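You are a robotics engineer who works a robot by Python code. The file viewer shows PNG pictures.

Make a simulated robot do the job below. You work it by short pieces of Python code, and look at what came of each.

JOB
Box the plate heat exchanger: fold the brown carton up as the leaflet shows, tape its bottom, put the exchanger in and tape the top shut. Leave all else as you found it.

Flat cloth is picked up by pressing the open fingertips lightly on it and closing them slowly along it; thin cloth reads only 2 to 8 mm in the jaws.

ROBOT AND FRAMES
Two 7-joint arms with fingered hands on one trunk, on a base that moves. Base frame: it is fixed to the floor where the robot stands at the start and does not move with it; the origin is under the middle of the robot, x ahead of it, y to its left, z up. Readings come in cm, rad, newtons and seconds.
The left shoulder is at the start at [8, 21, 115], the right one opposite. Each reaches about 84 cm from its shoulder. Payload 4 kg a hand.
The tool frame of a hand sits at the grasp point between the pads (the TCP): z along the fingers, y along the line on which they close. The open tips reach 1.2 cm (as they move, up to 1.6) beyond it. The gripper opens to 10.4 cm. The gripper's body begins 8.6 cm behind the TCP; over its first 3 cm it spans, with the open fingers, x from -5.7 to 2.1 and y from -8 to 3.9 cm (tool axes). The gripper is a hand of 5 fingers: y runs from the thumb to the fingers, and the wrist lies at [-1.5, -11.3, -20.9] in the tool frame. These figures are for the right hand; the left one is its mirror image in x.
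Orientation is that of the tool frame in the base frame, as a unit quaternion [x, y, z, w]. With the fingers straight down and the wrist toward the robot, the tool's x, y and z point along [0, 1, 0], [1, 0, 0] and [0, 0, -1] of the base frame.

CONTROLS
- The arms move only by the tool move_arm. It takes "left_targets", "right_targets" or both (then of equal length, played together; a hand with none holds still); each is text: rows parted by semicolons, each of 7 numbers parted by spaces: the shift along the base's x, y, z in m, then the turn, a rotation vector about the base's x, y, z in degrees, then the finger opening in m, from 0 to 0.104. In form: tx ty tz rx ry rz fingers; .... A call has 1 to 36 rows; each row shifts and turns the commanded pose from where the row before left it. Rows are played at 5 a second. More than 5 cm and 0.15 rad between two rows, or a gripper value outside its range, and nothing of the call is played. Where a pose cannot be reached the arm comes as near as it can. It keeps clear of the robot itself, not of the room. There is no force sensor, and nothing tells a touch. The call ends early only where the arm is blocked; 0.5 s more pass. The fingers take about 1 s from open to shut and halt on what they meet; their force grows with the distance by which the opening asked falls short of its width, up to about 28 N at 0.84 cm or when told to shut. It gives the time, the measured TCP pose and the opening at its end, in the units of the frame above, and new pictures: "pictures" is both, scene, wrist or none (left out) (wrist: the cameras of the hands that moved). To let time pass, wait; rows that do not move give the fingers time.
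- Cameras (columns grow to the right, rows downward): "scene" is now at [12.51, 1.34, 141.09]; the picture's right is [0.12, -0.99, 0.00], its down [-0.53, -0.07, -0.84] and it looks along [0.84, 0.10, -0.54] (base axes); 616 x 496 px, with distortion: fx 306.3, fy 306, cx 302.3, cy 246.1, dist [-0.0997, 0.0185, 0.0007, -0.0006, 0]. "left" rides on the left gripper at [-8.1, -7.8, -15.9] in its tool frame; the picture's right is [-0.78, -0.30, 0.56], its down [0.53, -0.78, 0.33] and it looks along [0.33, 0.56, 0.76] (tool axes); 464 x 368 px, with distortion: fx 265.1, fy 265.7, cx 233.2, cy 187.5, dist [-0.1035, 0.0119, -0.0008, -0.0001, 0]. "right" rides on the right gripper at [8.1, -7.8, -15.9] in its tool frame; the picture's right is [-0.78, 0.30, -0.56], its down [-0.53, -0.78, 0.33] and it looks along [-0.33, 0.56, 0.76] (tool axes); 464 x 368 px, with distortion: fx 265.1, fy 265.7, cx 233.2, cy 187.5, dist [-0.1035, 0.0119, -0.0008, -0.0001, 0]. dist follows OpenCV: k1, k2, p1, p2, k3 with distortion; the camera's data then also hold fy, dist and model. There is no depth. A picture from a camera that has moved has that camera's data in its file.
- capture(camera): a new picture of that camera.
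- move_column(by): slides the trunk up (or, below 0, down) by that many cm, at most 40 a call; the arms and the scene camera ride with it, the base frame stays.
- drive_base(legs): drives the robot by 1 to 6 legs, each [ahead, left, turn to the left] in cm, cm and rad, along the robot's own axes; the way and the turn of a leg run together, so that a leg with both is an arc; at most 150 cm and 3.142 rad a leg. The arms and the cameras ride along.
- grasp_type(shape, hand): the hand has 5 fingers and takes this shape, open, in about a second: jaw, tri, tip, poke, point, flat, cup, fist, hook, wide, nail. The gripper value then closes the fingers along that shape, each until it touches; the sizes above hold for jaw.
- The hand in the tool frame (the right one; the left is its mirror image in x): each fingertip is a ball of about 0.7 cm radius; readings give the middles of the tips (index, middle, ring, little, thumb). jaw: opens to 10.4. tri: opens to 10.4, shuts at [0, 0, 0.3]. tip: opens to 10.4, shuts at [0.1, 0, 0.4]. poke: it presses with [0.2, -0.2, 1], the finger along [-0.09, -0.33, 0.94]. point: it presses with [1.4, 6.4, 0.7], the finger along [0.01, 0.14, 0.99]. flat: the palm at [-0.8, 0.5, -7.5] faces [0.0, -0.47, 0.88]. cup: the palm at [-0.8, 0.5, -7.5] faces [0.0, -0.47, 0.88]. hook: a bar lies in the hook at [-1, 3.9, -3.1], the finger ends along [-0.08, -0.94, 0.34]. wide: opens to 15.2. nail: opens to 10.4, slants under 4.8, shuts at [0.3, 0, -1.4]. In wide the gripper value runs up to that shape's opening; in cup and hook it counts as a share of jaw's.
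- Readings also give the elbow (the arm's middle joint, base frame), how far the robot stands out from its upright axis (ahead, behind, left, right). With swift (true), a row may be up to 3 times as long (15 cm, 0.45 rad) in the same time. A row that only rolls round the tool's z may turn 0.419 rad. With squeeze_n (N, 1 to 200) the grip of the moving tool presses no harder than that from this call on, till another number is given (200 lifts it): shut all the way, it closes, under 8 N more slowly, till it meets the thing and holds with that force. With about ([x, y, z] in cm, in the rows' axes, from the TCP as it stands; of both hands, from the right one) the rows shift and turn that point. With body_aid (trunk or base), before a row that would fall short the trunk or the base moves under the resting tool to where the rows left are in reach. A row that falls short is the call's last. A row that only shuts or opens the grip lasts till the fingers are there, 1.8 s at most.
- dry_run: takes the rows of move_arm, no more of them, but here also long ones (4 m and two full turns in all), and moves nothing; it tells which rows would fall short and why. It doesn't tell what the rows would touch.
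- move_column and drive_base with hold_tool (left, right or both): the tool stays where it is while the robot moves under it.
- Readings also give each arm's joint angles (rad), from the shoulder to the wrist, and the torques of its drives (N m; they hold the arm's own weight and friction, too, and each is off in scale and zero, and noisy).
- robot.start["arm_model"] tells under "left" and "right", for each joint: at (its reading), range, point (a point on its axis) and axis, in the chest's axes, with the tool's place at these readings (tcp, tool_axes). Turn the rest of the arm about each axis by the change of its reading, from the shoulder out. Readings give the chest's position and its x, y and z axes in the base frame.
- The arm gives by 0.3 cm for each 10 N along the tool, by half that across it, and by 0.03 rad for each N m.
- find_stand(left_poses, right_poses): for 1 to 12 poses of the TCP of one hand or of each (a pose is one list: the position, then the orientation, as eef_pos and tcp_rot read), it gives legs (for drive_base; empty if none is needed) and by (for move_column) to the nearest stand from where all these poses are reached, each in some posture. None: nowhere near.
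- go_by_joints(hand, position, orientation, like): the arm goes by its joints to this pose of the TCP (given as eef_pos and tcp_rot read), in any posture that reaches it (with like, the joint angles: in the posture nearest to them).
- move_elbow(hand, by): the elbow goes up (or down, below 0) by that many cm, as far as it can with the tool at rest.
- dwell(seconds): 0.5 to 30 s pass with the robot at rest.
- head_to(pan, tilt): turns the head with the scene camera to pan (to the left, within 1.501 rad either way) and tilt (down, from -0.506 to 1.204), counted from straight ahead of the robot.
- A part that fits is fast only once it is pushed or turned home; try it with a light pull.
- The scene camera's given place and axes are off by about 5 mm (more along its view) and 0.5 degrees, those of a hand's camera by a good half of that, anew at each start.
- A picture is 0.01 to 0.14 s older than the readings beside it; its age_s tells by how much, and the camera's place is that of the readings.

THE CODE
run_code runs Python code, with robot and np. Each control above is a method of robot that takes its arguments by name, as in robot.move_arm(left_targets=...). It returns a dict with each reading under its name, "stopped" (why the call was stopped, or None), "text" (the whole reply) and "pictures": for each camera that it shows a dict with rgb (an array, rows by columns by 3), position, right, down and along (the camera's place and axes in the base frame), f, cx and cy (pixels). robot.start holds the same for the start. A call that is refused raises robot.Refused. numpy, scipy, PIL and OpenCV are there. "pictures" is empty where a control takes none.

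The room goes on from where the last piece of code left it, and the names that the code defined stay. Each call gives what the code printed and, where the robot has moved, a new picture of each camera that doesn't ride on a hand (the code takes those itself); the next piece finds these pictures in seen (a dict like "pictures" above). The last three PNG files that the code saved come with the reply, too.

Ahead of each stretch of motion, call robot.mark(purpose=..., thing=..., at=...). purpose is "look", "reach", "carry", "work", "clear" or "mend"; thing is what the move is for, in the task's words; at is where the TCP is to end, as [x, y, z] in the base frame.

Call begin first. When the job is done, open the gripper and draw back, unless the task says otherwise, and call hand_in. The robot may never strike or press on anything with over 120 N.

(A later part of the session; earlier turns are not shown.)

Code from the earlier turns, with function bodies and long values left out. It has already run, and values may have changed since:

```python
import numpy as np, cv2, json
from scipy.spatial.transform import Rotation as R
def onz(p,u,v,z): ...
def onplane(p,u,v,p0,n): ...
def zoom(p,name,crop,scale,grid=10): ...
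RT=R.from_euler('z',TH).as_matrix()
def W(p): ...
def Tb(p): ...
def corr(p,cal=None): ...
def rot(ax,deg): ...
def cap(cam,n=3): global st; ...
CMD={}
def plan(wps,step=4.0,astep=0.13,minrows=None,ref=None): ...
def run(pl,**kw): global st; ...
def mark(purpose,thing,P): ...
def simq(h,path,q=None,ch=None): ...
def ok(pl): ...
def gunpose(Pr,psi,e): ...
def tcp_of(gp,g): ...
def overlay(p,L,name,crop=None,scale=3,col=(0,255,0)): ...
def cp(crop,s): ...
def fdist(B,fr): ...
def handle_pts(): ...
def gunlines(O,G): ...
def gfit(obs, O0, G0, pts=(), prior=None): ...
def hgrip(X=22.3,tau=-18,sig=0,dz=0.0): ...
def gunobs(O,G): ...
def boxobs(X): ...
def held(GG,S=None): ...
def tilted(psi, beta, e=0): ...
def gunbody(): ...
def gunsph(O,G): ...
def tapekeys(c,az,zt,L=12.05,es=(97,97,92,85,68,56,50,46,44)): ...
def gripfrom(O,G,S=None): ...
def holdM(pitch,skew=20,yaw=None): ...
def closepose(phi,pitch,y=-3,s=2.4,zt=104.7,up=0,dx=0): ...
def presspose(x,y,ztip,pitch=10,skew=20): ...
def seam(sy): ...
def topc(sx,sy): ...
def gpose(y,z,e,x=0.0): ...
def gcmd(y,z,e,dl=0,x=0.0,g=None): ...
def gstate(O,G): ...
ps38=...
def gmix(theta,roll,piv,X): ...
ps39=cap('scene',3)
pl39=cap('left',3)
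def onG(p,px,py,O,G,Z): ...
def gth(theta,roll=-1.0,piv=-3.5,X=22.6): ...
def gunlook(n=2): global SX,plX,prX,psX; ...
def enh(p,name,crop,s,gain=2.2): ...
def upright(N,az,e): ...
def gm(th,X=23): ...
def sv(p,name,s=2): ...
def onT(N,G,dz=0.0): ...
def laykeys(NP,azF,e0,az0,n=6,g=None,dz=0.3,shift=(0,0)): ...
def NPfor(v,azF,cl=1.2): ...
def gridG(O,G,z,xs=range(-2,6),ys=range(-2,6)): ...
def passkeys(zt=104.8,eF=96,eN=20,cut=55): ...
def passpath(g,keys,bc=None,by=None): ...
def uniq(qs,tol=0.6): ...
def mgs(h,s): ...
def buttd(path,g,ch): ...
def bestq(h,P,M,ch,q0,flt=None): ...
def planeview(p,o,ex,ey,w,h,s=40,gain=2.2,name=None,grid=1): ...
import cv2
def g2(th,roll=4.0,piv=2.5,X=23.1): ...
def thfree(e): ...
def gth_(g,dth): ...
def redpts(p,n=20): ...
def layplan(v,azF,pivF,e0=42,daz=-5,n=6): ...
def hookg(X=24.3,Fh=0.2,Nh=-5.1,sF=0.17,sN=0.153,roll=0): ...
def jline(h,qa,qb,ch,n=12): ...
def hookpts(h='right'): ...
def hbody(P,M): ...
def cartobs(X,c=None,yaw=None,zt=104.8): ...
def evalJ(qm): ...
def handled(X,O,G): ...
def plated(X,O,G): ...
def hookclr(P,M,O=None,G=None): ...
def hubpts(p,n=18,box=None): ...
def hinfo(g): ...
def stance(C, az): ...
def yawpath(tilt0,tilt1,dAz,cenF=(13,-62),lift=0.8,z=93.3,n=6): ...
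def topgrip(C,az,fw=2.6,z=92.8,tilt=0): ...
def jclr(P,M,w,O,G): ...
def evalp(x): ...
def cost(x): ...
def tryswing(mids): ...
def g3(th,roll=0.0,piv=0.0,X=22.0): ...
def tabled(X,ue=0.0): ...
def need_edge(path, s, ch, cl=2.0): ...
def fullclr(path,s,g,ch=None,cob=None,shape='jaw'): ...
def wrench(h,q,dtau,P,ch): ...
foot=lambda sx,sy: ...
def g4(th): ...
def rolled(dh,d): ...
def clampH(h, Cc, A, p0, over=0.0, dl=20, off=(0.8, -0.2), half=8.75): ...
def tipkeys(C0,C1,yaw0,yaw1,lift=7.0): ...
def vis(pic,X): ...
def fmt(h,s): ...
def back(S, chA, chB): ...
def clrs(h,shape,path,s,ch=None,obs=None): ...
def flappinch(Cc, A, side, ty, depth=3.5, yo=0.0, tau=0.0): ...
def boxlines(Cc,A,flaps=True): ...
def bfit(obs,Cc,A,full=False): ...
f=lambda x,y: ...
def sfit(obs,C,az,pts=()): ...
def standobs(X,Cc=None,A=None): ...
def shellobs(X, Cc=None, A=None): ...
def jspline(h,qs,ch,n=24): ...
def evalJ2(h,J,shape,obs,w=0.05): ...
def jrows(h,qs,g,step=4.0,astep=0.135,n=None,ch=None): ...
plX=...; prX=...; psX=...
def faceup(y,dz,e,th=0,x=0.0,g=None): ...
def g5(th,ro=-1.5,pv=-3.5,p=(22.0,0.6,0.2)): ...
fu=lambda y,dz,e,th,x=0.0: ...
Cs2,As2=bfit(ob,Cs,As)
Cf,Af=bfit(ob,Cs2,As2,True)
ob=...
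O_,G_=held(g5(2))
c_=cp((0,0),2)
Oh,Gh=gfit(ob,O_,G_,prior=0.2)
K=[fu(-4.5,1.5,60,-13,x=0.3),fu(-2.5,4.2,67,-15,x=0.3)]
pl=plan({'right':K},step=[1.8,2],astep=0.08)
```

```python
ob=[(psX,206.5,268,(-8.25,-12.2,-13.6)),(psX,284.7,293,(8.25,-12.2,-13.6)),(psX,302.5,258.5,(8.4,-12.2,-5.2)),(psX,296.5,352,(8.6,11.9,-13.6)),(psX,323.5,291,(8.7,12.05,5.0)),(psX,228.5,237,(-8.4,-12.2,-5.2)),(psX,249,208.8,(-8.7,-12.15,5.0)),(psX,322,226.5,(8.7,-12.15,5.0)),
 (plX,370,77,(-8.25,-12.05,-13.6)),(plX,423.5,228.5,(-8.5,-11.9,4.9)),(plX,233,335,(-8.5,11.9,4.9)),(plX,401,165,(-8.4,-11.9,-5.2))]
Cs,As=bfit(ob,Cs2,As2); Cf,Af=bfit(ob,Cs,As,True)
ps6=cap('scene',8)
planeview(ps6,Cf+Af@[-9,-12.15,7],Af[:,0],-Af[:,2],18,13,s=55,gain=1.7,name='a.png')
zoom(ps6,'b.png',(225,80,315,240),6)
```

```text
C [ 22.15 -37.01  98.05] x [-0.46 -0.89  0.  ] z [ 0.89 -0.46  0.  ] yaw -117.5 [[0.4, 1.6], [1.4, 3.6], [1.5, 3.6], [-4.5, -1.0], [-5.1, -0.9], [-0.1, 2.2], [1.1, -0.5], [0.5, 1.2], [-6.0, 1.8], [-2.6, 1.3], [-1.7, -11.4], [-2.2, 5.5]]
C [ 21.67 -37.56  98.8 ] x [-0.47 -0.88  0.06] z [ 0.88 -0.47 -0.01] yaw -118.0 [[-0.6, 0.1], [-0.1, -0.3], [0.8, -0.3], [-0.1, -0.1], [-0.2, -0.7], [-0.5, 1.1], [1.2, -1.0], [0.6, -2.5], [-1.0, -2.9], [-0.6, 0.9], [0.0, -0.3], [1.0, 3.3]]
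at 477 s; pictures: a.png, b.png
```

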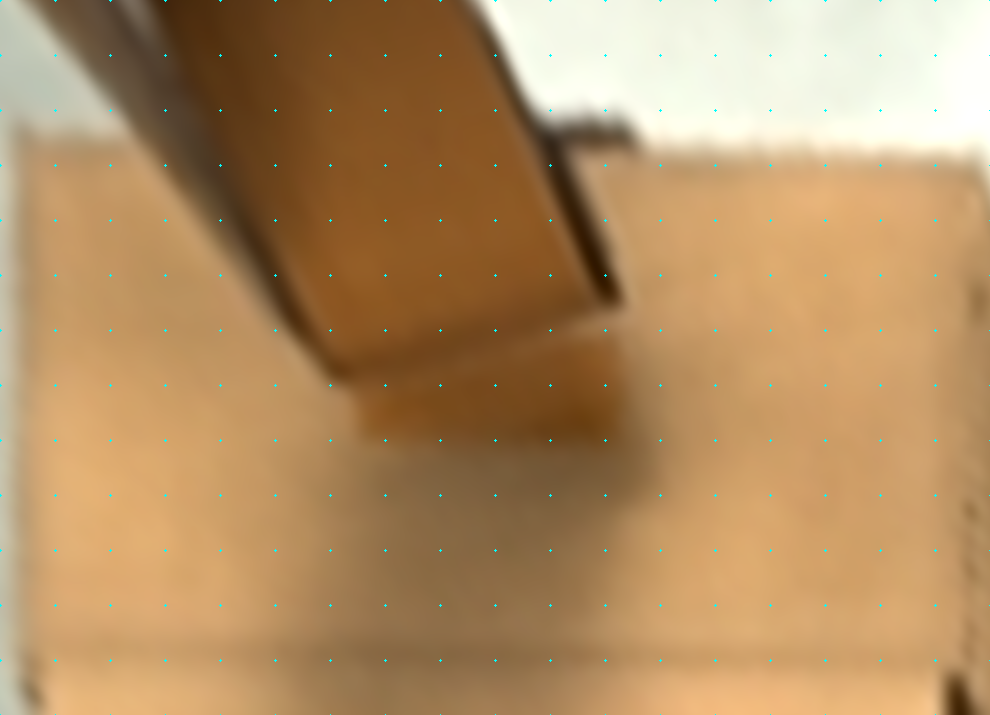

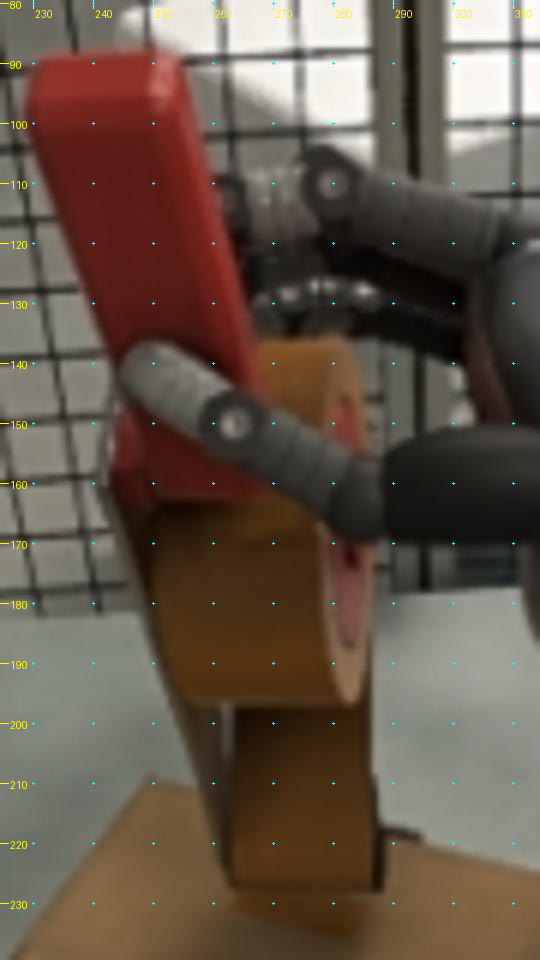

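```python
import linecache
ks=sorted([k for k in linecache.cache if k.startswith('code') and k[4:].isdigit()],key=lambda k:int(k[4:]))
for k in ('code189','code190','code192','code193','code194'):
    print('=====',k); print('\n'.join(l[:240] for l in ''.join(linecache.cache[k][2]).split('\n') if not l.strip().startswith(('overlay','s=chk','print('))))
enh(ps38,'a.png',(180,100,460,420),3.2,1.3); enh(ps39,'b.png',(180,100,460,420),3.2,1.3); enh(pl39,'c.png',(0,0,464,368),2.3,1.5)
```

```text
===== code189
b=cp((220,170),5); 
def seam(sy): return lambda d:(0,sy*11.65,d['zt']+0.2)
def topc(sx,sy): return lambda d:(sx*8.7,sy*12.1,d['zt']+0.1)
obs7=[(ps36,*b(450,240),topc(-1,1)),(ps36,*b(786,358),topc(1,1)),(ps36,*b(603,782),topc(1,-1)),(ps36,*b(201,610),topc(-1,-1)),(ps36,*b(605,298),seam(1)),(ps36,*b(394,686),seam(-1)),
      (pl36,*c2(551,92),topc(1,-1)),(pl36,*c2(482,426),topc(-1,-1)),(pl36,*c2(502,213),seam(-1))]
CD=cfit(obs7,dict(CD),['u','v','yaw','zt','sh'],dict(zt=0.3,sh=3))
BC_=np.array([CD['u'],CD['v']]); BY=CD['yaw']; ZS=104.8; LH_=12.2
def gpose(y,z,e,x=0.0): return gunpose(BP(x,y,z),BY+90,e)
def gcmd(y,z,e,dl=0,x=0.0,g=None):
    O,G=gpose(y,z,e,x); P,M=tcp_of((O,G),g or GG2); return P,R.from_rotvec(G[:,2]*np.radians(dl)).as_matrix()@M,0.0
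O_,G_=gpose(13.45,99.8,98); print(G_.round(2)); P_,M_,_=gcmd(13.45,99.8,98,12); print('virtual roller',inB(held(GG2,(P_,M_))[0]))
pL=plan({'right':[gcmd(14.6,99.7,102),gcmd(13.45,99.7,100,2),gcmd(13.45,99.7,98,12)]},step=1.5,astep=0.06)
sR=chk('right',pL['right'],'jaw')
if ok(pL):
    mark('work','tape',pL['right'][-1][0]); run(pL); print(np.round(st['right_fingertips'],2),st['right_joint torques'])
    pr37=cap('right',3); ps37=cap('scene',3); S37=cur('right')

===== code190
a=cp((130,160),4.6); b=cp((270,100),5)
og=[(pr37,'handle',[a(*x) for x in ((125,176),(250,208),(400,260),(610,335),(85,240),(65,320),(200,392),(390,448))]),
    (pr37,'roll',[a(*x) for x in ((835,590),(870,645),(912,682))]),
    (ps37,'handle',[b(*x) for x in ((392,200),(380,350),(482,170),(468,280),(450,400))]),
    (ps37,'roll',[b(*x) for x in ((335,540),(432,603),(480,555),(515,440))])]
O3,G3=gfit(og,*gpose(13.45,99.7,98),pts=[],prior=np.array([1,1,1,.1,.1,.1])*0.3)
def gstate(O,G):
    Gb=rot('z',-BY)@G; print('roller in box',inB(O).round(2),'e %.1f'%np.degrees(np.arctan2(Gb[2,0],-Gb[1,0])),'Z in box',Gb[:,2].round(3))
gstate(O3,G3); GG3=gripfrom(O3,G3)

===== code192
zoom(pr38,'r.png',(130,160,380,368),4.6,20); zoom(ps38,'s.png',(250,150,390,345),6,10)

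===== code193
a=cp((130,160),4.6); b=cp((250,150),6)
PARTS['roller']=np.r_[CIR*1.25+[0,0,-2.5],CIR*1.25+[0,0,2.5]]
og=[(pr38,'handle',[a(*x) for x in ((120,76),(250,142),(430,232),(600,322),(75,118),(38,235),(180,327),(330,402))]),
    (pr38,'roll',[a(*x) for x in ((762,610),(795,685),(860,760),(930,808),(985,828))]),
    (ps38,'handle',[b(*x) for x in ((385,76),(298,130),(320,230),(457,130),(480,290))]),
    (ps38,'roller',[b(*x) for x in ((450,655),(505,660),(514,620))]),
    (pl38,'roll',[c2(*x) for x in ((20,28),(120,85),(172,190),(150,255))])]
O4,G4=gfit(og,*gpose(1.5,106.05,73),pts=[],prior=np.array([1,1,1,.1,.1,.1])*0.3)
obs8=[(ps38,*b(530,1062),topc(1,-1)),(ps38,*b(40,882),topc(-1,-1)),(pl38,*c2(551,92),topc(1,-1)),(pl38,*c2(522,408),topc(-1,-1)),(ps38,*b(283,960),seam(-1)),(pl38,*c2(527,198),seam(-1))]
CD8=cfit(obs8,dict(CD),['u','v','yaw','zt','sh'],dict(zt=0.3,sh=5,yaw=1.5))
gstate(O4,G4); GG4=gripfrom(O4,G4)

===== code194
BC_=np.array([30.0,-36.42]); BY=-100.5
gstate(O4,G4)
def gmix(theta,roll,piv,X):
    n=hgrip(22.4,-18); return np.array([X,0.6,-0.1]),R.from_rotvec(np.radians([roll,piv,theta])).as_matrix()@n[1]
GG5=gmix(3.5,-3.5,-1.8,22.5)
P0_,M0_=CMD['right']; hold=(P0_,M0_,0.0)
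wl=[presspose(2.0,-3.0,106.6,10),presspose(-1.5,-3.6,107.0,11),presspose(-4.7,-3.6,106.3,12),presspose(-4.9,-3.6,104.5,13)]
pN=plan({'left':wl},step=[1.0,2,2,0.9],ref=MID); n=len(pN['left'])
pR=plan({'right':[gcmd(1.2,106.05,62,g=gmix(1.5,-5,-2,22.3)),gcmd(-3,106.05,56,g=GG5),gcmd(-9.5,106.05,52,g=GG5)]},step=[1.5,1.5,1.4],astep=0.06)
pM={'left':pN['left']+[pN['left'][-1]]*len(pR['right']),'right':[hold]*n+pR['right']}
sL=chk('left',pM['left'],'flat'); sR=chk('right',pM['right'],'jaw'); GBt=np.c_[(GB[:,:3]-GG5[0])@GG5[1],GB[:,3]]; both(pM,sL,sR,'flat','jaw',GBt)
at 477 s; pictures: a.png, b.png, c.png
```

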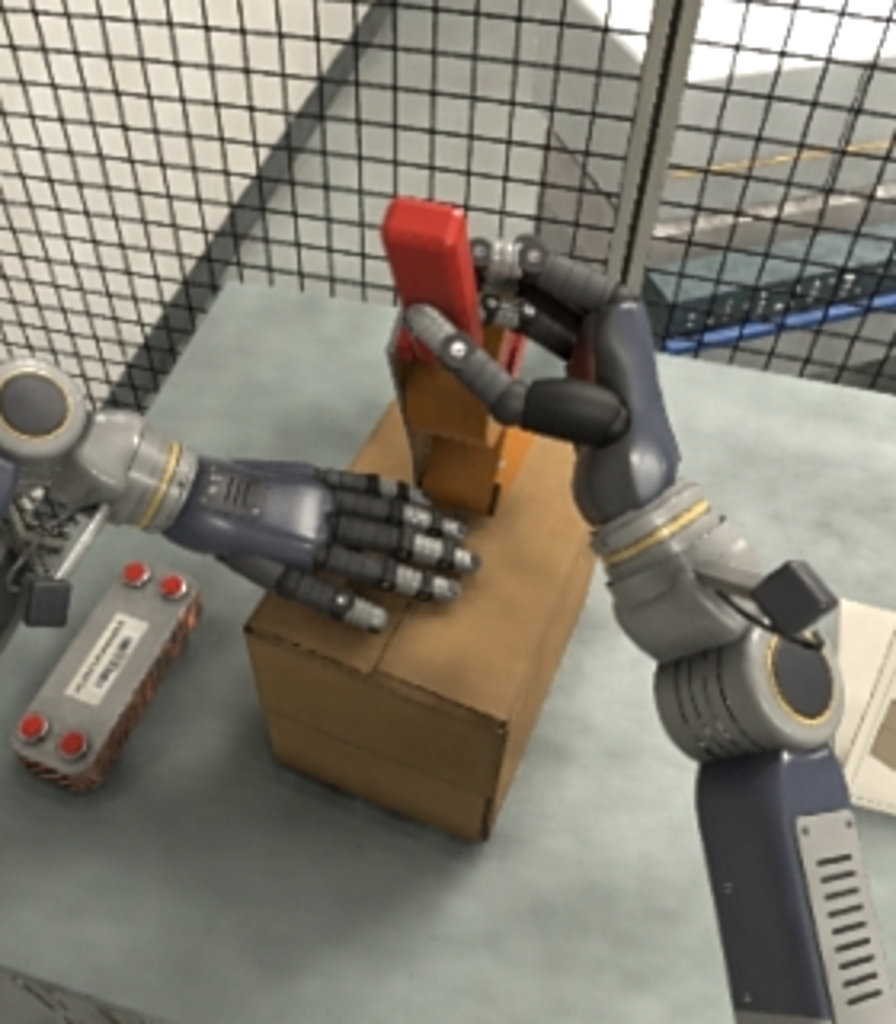

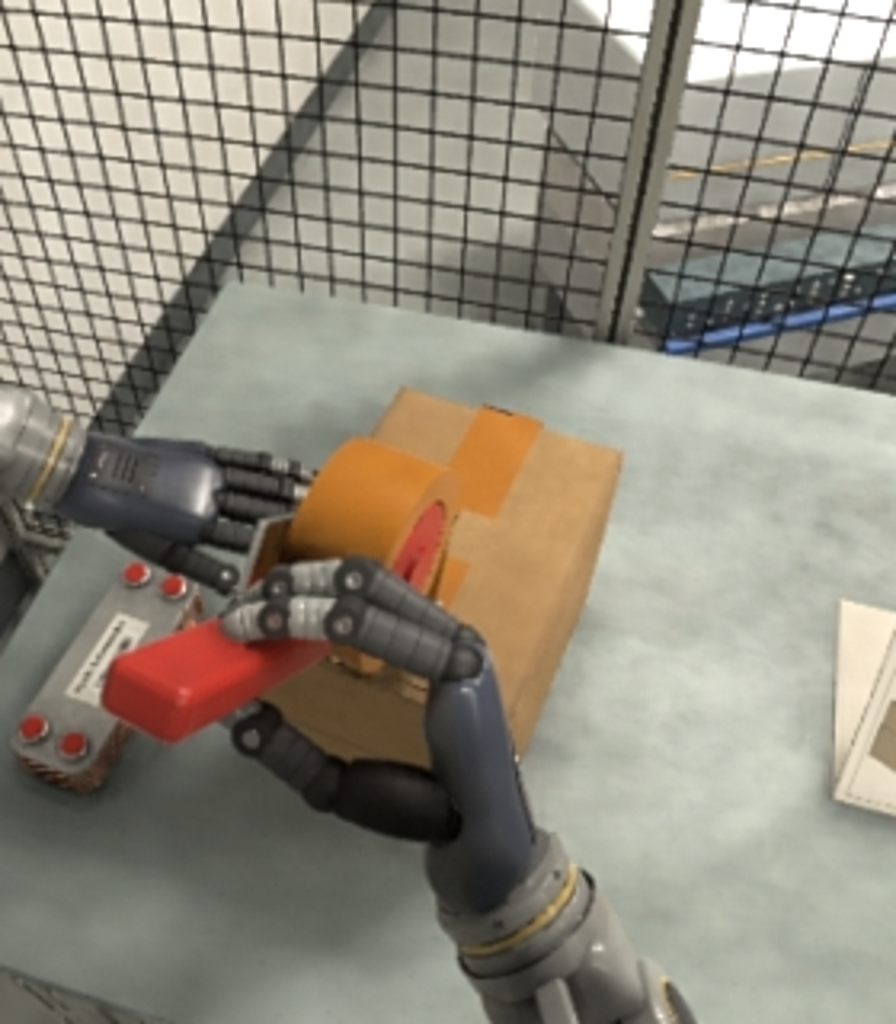

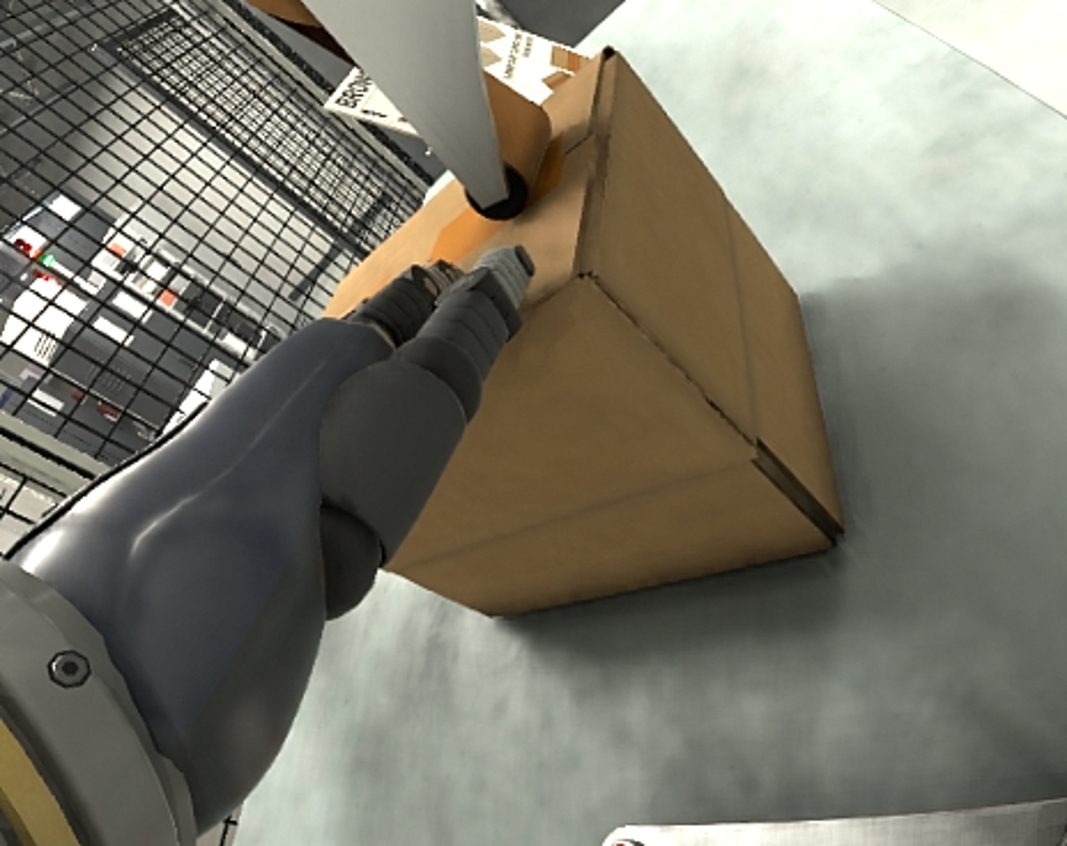

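```python
def redpts(p,n=20):
    a=p['rgb'].astype(float); m=((a[...,0]>1.42*a[...,1])&(a[...,0]>30)&(a[...,2]>0.72*a[...,1])).astype(np.uint8)
    m[:,235:]=0; m[250:]=0
    m=cv2.morphologyEx(m,cv2.MORPH_OPEN,np.ones((3,3),np.uint8))
    cs,_=cv2.findContours(m,cv2.RETR_EXTERNAL,cv2.CHAIN_APPROX_NONE); c=max(cs,key=cv2.contourArea)[:,0,:]
    H=cv2.convexHull(c.reshape(-1,1,2)); k=np.array([q for q in c if abs(cv2.pointPolygonTest(H,(float(q[0]),float(q[1])),True))<0.8 and q[0]<212 and q[1]<235],float)
    return k[np.linspace(0,len(k)-1,n).astype(int)]
ob=[(prX,'handle',redpts(prX)),(ps6,'handle',[(234,88.5),(243,88),(251,87.5),(228.5,97),(232,108),(240,128),(256,95),(262,120),(268,145)]),
    (ps6,'roller',[(264,227.6),(275,227.8),(286.5,228),(288.3,221)]),(ps6,'roll',[(257,196.3),(268,196.6),(281,197),(286.3,170),(285.8,155)])]
Oh,Gh=gfit(ob,*held(g5(-20))); gH=gripfrom(Oh,Gh)
print('roller in carton',((Oh-Cf)@Af).round(2),'Z in carton',(Gh[:,2]@Af).round(3),'e',np.degrees(np.arcsin(Gh[2,0])))
overlay(prX,gunlines(Oh,Gh),'b.png',scale=2)
for px in ((249,208.8),(322,226.5),(263,231),(283.5,235.5),(228.5,237),(302.5,258.5)):
    X=onplane(corr(ps6),*px,W(Cf+Af@[0,-12.15,0]),RT@Af[:,1]); print(px,((Tb(X)-Cf)@Af).round(2))
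```

```text
O [ 21.91 -36.87 113.56] X [-0.19  0.07  0.98] Y [ 0.96 -0.18  0.2 ] rms 0.87 max 2.3
grip [21.81  0.66  0.22] rot vs nominal [ -7.8  -4.5 -25.9]
roller in carton [  0.17 -14.77  -0.26] Z in carton [-0.96 -0.02 -0.29] e 78.16348416381177
(249, 208.8) [ -8.79 -12.15   4.59]
(322, 226.5) [  8.84 -12.15   4.25]
(263, 231) [ -2.39 -12.15  -0.92]
(283.5, 235.5) [  2.26 -12.15  -0.77]
(228.5, 237) [ -8.51 -12.15  -4.83]
(302.5, 258.5) [  8.26 -12.15  -5.28]
at 477 s; pictures: b.png
```

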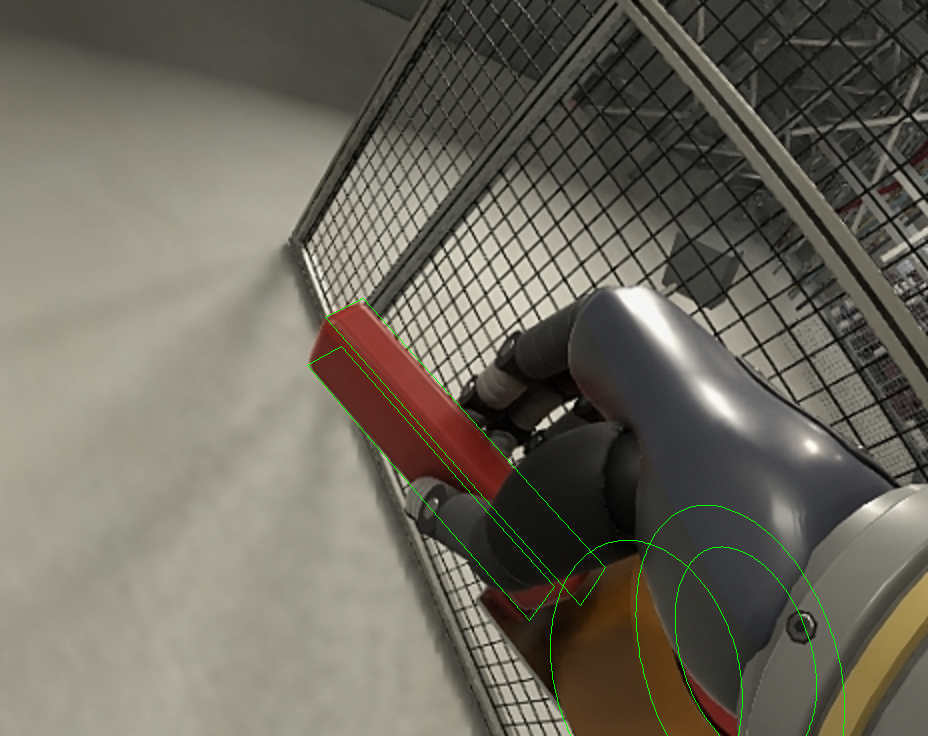

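```python
PLc,MLc=CMD['left']; ML2=R.from_rotvec(Af[:,2]*np.radians(3.5)).as_matrix()@MLc
Cs=np.array([21.9,-37.2,98.05]); As=rot('z',-118)@rot('u',-90)
def fz(zc,dz,e,g,x=0.0): return faceup(zc-5.05,dz,e,x=x,g=g)
K=[fz(0.5,2.6,72,g5(-26,-7.5,-4.5,(21.85,0.65,0.2))),fz(0.5,1.3,68,g5(-22,-6,-4.3,(21.85,0.65,0.2))),fz(0.5,1.2,64,g5(-6,-2,-4,(22,0.65,0.2))),fz(0.8,1.2,62,g5(7,1.5,-3.6,(22.1,0.63,0.2)))]
pl=plan({'right':K,'left':[(PLc,ML2,0.0)]*4},step=[1.8,1.2,1.5,1.5],astep=0.075); sR=simq('right',pl['right']); print(len(sR),fmt('right',sR))
mark('work','tape gun',K[-1][0])
if ok(pl) and run(pl):
    gunlook(3); O_,G_=held(g5(7,1.5,-3.6,(22.1,0.63,0.2)))
    overlay(psX,gunlines(O_,G_)+boxlines(Cs,As),'a.png',crop=(195,105,335,365),scale=4.5); overlay(prX,gunlines(O_,G_),'b.png',scale=2); zoom(plX,'c.png',(0,0,464,368),2,20)
```

```text
13 e0.0 m[1.2, 1.3, 2.1, 0.6, 0.8, 1.3, 2.0]
dry [13, 13] every row is in reach
left fingertips at the last pose, as now bent (base frame): [[75.5, 18.8, 98.6], [75.4, 18.9, 97.0], [75.3, 19.0, 95.3], [74.0, 19.1, 93.8], [75.3, 17.7, 98.1]]
right fingertips at the last pose, as now bent (base frame): [[76.2, 10.6, 132.7], [76.5, 10.8, 131.0], [76.9, 10.8, 129.4], [78.0, 9.9, 128.1], [73.2, 10.6, 131.3]]
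right tcp [ 13.88 -32.83 131.56] err [-0.16 -0.04  0.35] rot [-1.02 -1.18 -0.37] w 1.64 elbow [-23.95 -55.88 102.79] q [-0.648, 0.15, 0.297, 1.993, 1.23, -0.25, 0.101]
left tcp [ 17.16 -26.03  97.96] err [ 0.05  0.03 -0.09] rot [ 0.1   0.13 -0.13] w 0.77 elbow [-31.4  -19.48 103.14] q [0.906, -0.175, -1.361, 1.276, 1.103, 0.995, 0.391]
[[0.6, 1.38, 0.32], [-1.16, 1.61, 0.27], [-2.66, 1.85, 0.07], [-4.19, 2.0, -1.24], [-0.7, -1.61, 0.17]] [-0.67, 5.52, 0.47, 4.55, 0.41, 0.08, 0.37]
at 480 s; pictures: scene, a.png, b.png, c.png
```

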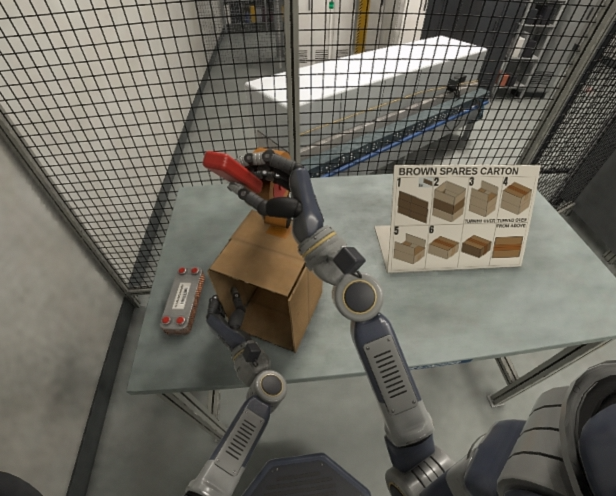

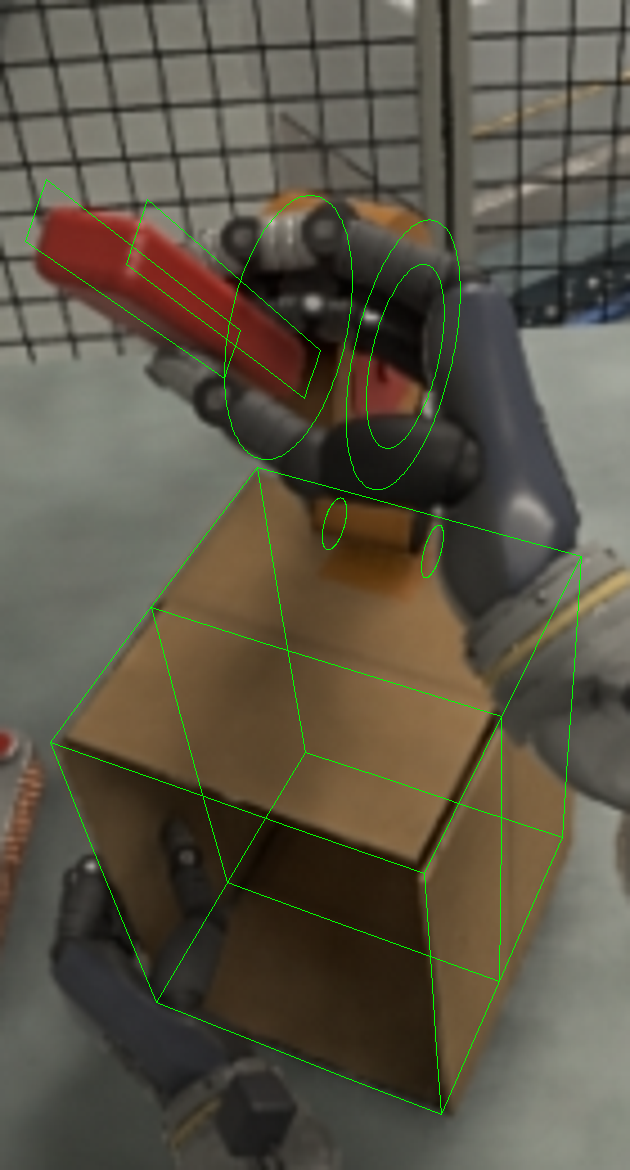

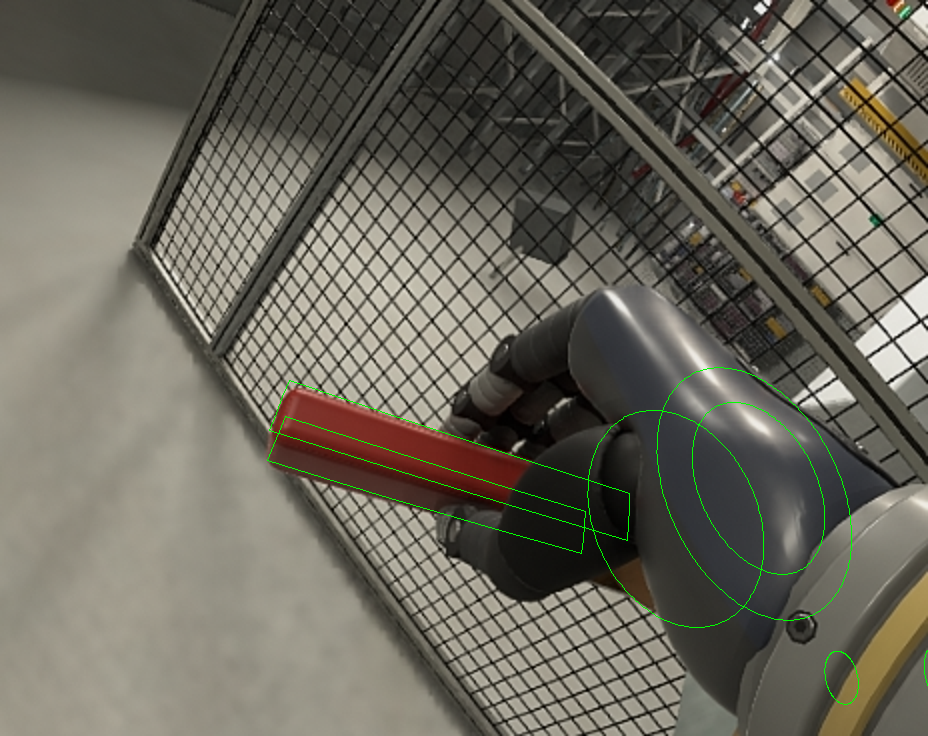

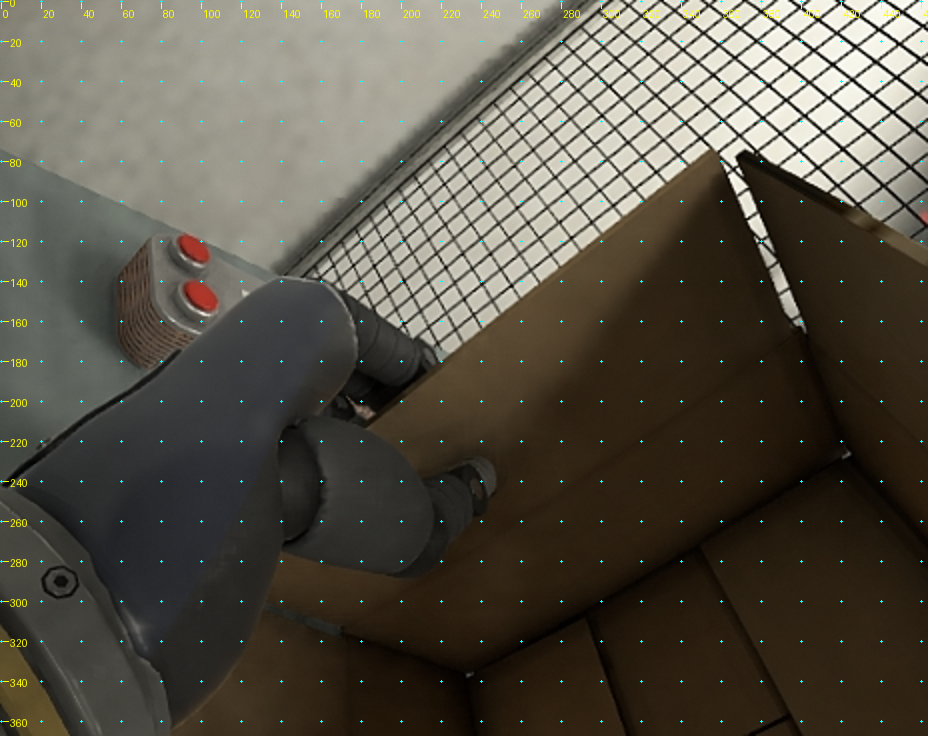

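```python
zoom(psX,'a.png',(195,135,335,265),7)
```

```text
at 480 s; pictures: a.png
```

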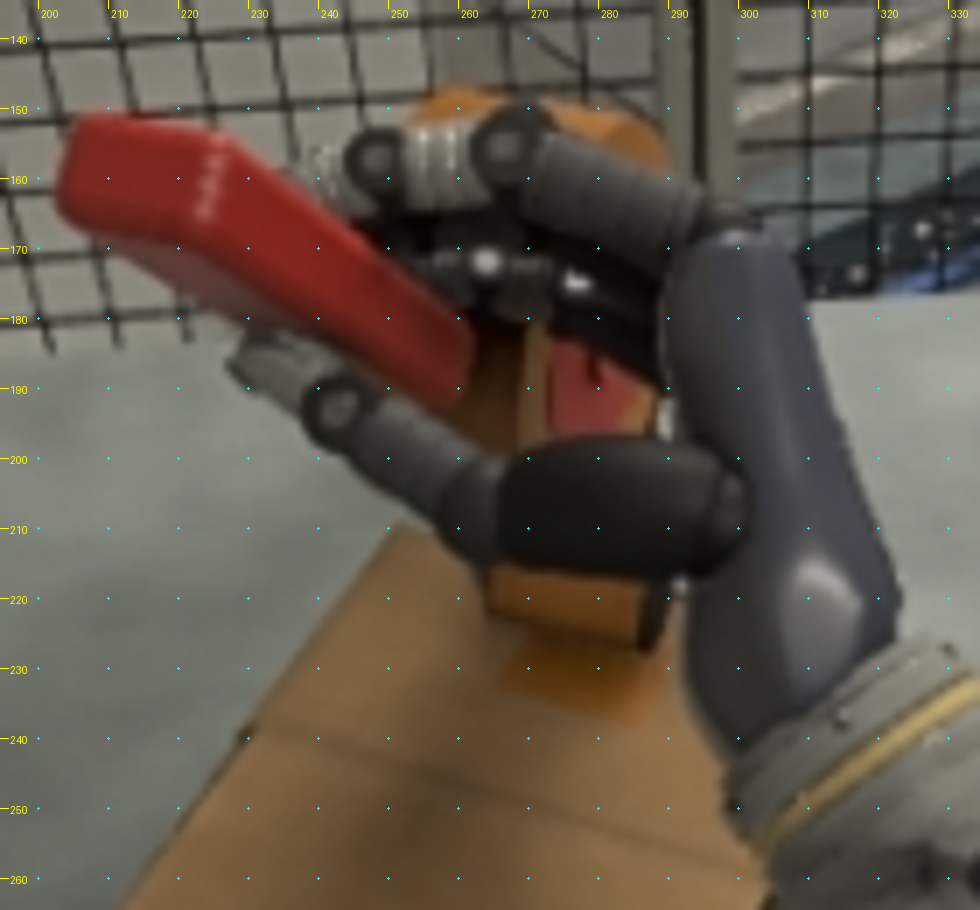

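```python
ob=[(prX,'handle',redpts(prX)),(psX,'handle',[(208,150.5),(217,151.3),(226,153),(202.3,162),(206,167.5),(218,175),(240,163),(255,175),(250,189)]),
    (psX,'roller',[(264.5,222.3),(275,225),(287,227.7),(289.5,220)]),(psX,'roll',[(260,146.8),(270,148),(283,150.8),(289.5,157)])]
Oh,Gh=gfit(ob,O_,G_,prior=0.1); gH=gripfrom(Oh,Gh)
def onwall_(p,px): return Tb(onz(corr(p),*px,110.15))
cl=onwall_(psX,(265.5,232.5)); cr=onwall_(psX,(285.3,238)); hl=onwall_(psX,(230.5,238)); fl=onwall_(psX,(251.5,208.8))
print([((X-Cs)@As).round(2) for X in (cl,cr,hl,fl)])
print('roller',((Oh-Cs)@As).round(2),'Z',(Gh[:,2]@As).round(3),'e',np.degrees(np.arcsin(Gh[2,0])))
print('roller by ray',[((Tb(onz(corr(psX),*px,111.4-0.9))-Cs)@As).round(2) for px in ((264,222.3),(287.5,227.7))])
```

```text
O [ 23.86 -37.37 112.22] X [-0.48  0.2   0.85] Y [ 0.76 -0.39  0.52] rms 1.12 max 3.1
grip [22.22  0.74  0.32] rot vs nominal [ 0.5 -6.6  9. ]
[array([ -2.32, -12.1 ,  -0.54]), array([  2.23, -12.1 ,  -0.45]), array([ -8.45, -12.1 ,  -4.65]), array([ -8.66, -12.1 ,   5.06])]
roller [ -0.77 -14.17   1.81] Z [-1.   -0.03 -0.03] e 58.50638554844876
roller by ray [array([ -3.81, -12.45,   1.81]), array([  1.6 , -12.45,   2.16])]
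at 480 s; pictures: none, as the robot has not moved
```

```python
P_,M_=CMD['right']; ex,ez=As[:,0],As[:,2]
K=[(P_+ez*1.3+ex*0.6,M_,0.0),(P_+ez*1.3+ex*0.7,M_,0.0),(P_-ez*2.2+ex*0.8,M_,0.0)]
pl=plan({'right':K},step=0.7); sR=simq('right',pl['right']); print(len(sR),fmt('right',sR),sR[-1][0])
if ok(pl) and run(pl):
    gunlook(3); zoom(psX,'a.png',(195,135,335,300),6)
```

```text
10 e0.0 m[1.2, 1.2, 2.3, 0.5, 1.6, 1.7, 2.8] [-0.7   0.09  0.29  2.04  1.11 -0.18  0.23]
dry [10] every row is in reach
right fingertips at the last pose, as now bent (base frame): [[73.4, 10.0, 132.5], [74.5, 10.3, 131.2], [75.4, 10.4, 129.9], [76.4, 9.4, 128.4], [71.4, 10.4, 129.9]]
right tcp [ 11.51 -32.54 131.88] err [-0.2  -0.07  0.67] rot [-1.02 -1.81 -0.37] w 1.71 elbow [-25.34 -56.9  102.73] q [-0.682, 0.093, 0.278, 2.056, 1.138, -0.199, 0.176]
[[0.62, 1.42, 0.27], [-1.16, 1.61, 0.27], [-2.73, 1.68, 0.01], [-4.32, 1.96, -1.23], [-0.18, -1.67, 0.2]] [-0.69, 2.87, 0.14, 3.51, 0.36, 0.02, 0.48]
at 482 s; pictures: scene, a.png
```

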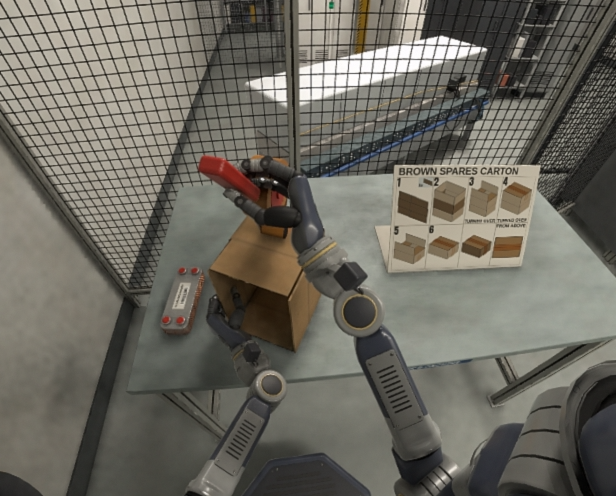

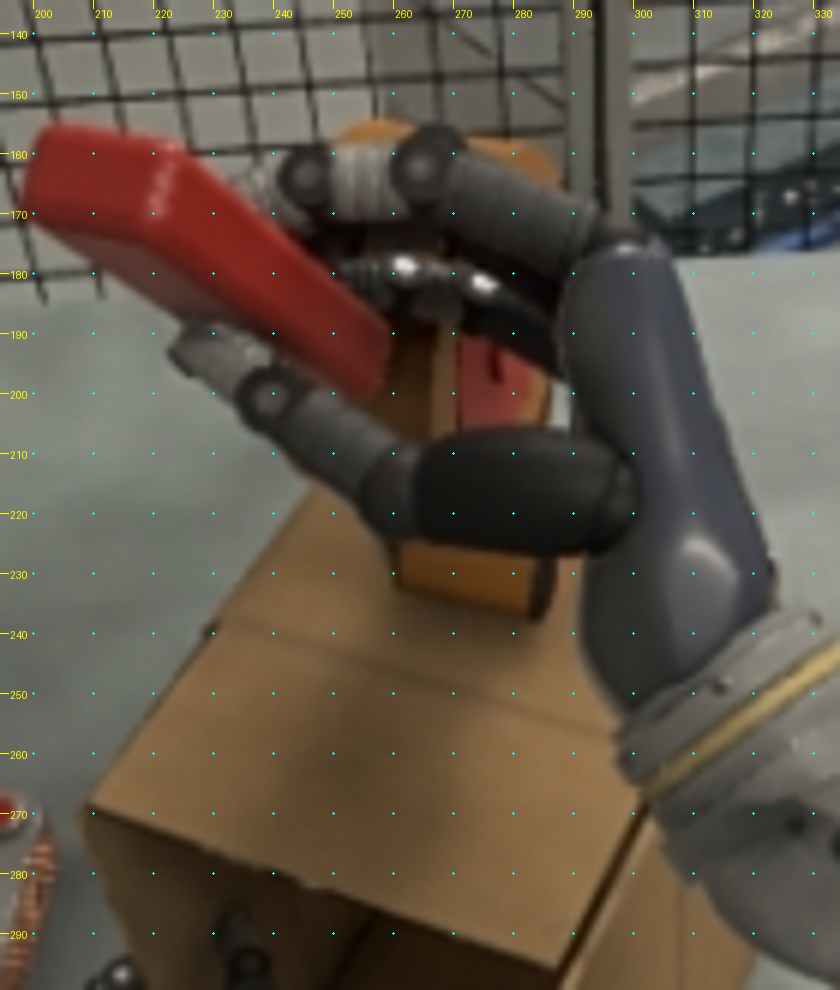

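```python
gp=lambda th: g5(th,0.0,-5,(22.1,0.7,0.25))
K=[fz(0.0,1.3,69,gp(0),x=0.3),fz(0.0,1.7,79,gp(-10),x=0.3),fz(0.5,5,86,gp(-9),x=3),tcp_of(gunpose([19,-59,114],-22,98),gp(-5))+(0.0,)]
pl=plan({'right':K},step=[1.8,1.8,2.5,4],astep=0.08); sR=simq('right',pl['right']); print(len(sR),fmt('right',sR),sR[-1][0],sR[-1][2])
fullclr(pl['right'][-5:],sR[-5:],gp(-5),cob=standobs)
mark('clear','tape gun',K[-1][0])
if ok(pl) and run(pl):
    gunlook(3); zoom(psX,'a.png',(195,185,345,365),5.5)
```

```text
15 e0.0 m[1.2, 1.3, 1.9, 0.5, 1.7, 0.7, 2.3] [ 0.03  0.69  0.65  1.74  1.16 -1.33  0.72] [ -8.01 -57.09 108.54]
{'handbox': 16.6, 'gunbox': 3.3, 'handleaf': 24.2, 'gunleaf': 16.4, 'handtable': 17.6, 'guntable': 26.4, 'gunleft': 23.9} butt 54.0 e 0.00
dry [15] every row is in reach
right fingertips at the last pose, as now bent (base frame): [[94.0, -11.9, 136.6], [94.4, -11.5, 135.0], [94.6, -11.5, 133.4], [94.9, -12.3, 131.6], [91.1, -11.8, 135.6]]
right tcp [ 22.96 -60.34 135.76] err [ 0.37 -0.16 -0.03] rot [ 0.08 -0.04  0.17] w 1.71 elbow [ -7.86 -57.06 108.46] q [0.038, 0.689, 0.648, 1.74, 1.166, -1.335, 0.724]
[[0.61, 1.62, 0.45], [-1.16, 1.61, 0.27], [-2.76, 1.35, -0.02], [-4.25, 1.4, -1.23], [0.13, -1.42, 0.22]] [-0.67, 12.67, -0.36, 5.49, 1.7, 1.46, 0.07]
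at 487 s; pictures: scene, a.png
```

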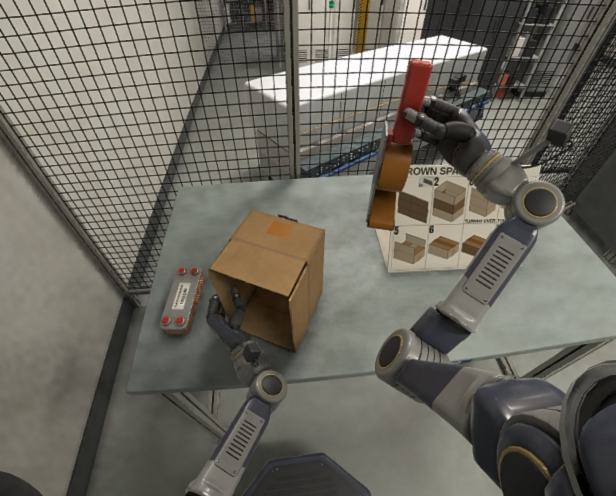

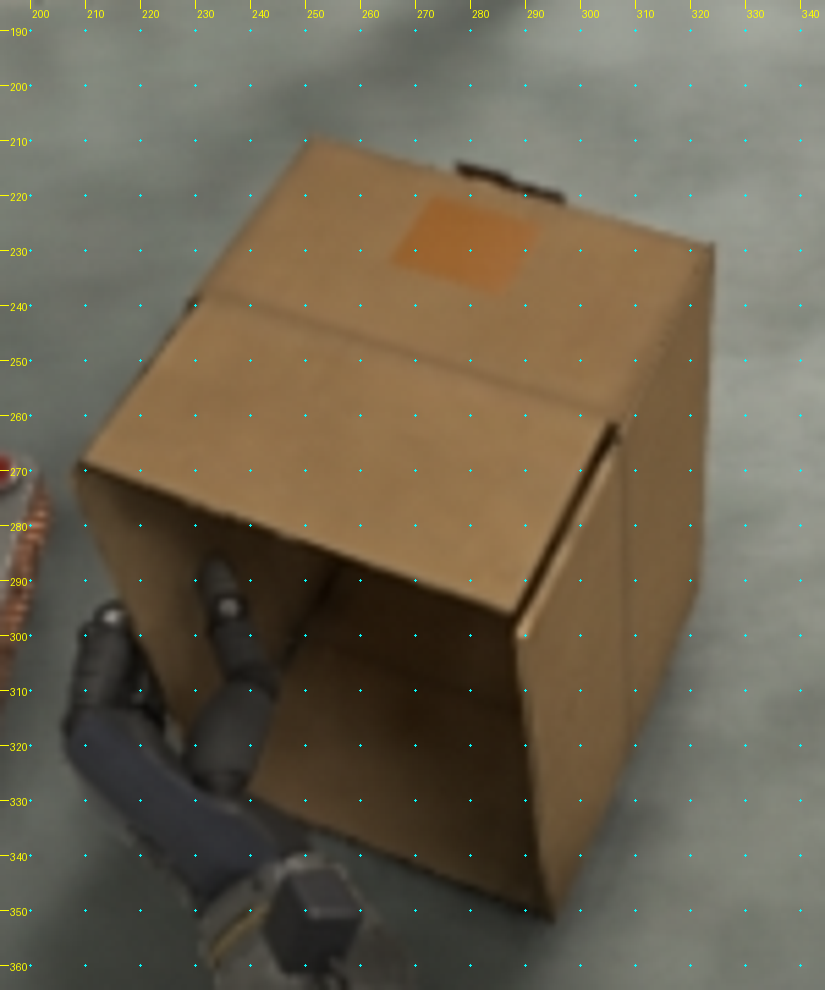

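```python
zoom(psX,'a.png',(355,50,445,235),6)
ob=[(psX,208.5,268,(-8.25,-12.2,-13.6)),(psX,288.3,295.5,(8.25,-12.2,-13.6)),(psX,305.5,261.5,(8.4,-12.2,-5.2)),(psX,295,352,(8.6,11.9,-13.6)),(psX,321.5,292,(8.7,12.05,5.0)),(psX,230,238,(-8.4,-12.2,-5.2)),(psX,251,208.8,(-8.7,-12.15,4.7)),(psX,324.3,228.8,(8.7,-12.15,4.7))]
Cs,As=bfit(ob,Cs,As); bfit(ob,Cs,As,True)
print([((onwall_(psX,p)-Cs)@As).round(2) for p in ((265.5,232),(285.5,238),(273,220),(293.5,225.5),(276,215.3),(296,221.5))])
```

```text
C [ 22.2  -37.56  98.05] x [-0.47 -0.88  0.  ] z [ 0.88 -0.47  0.  ] yaw -118.0 [[0.5, 0.7], [-0.4, 0.8], [0.4, 0.4], [-1.5, -1.3], [-1.3, -1.9], [0.6, 0.5], [0.8, -0.2], [-0.1, -0.3]]
C [ 21.73 -37.64  98.35] x [-0.47 -0.88  0.02] z [ 0.88 -0.47 -0.01] yaw -118.0 [[-0.1, 0.5], [-0.5, -0.1], [0.5, -0.4], [-0.6, 0.4], [-0.3, -0.5], [0.3, 0.5], [0.7, 0.2], [0.1, -0.8]]
[array([ -2.5 , -12.1 ,  -0.77]), array([  2.14, -12.1 ,  -0.8 ]), array([ -2.6 , -12.1 ,   3.12]), array([  2.25, -12.1 ,   3.19]), array([ -2.62, -12.1 ,   4.73]), array([  2.28, -12.1 ,   4.52])]
at 487 s; pictures: a.png
```

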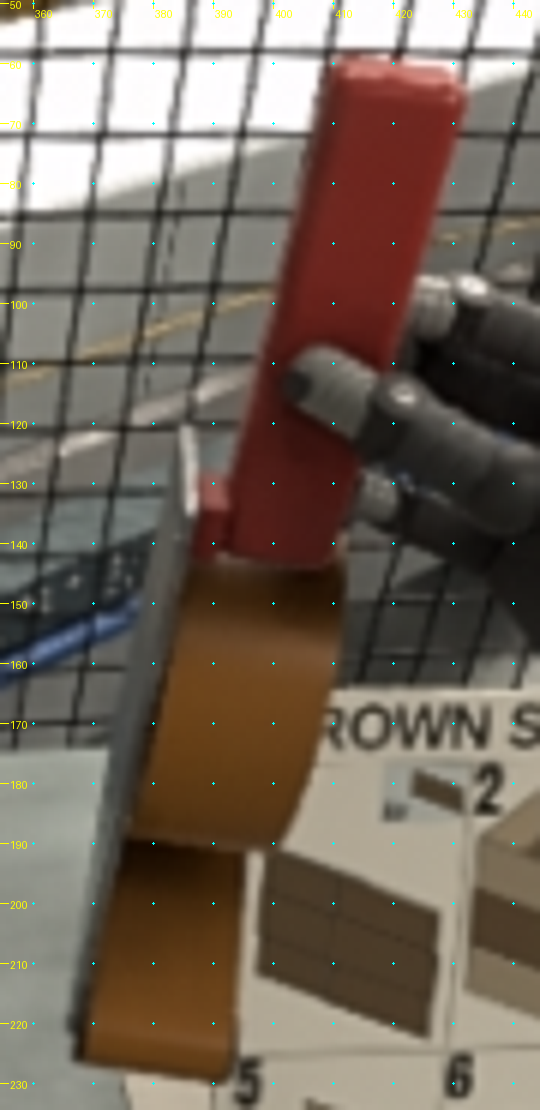

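```python
ob=[(prX,'handle',redpts(prX)),(psX,'handle',[(413,58.8),(422,60),(430,62),(432.3,67),(407,66),(401,95),(395,122),(426,87),(414,127)]),
    (psX,'roller',[(369,226.5),(380,228),(391,229.8),(393.7,222)]),(psX,'roll',[(378,189),(389,190.2),(400,191),(409.5,166),(412,150)])]
Oh,Gh=gfit(ob,*held(gp(-5)),prior=0.1); gH=gripfrom(Oh,Gh); print('e',90+np.degrees(np.arctan2(Gh[:2,0]@As[:2,2],Gh[2,0])))
gA=(gH[0],R.from_rotvec([0,0,np.radians(-2)]).as_matrix()@gH[1])
K=[fz(3.0,4.5,94,gA,x=6),fz(3.9,2.4,91,gA,x=-0.2)]
pl=plan({'right':K},step=[4,2],astep=0.08); sR=simq('right',pl['right']); print(len(sR),fmt('right',sR),sR[-1][0]); fullclr(pl['right'],sR,gA,cob=standobs)
mark('work','tape gun',K[-1][0])
if ok(pl) and run(pl):
    gunlook(3); O_,G_=held(gA); zoom(psX,'a.png',(235,60,345,250),6); overlay(prX,gunlines(O_,G_),'b.png',scale=2)
```

```text
O [ 18.58 -57.73 114.56] X [ 0.17 -0.1   0.98] Y [ 0.93 -0.32 -0.2 ] rms 1.22 max 4.8
grip [21.79  0.71 -0.23] rot vs nominal [-3.1 -6.7 -8.3]
e 101.56427369270502
8 e0.0 m[1.4, 1.5, 1.9, 0.7, 1.8, 0.8, 2.3] [-0.48  0.54  0.45  1.75  0.82 -0.57  0.59]
{'handbox': 12.5, 'gunbox': 0.8, 'handleaf': 25.3, 'gunleaf': 19.5, 'handtable': 17.3, 'guntable': 25.1, 'gunleft': 22.2} butt 57.6 e 0.01
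dry [8] every row is in reach
right fingertips at the last pose, as now bent (base frame): [[90.6, 8.3, 135.6], [91.0, 8.5, 134.0], [91.4, 8.5, 132.2], [91.7, 7.5, 130.7], [87.8, 8.6, 134.2]]
right tcp [ 26.73 -39.97 134.36] err [ 0.13 -0.05 -0.01] rot [-0.2   0.14  0.09] w 1.71 elbow [-13.82 -50.34 106.06] q [-0.49, 0.539, 0.471, 1.759, 0.831, -0.579, 0.581]
[[0.61, 1.62, 0.45], [-1.16, 1.61, 0.27], [-2.71, 1.26, 0.07], [-4.25, 1.4, -1.23], [0.13, -1.42, 0.22]] [-0.39, 12.98, -0.48, 7.59, 0.87, 1.34, 0.03]
at 489 s; pictures: scene, a.png, b.png
```

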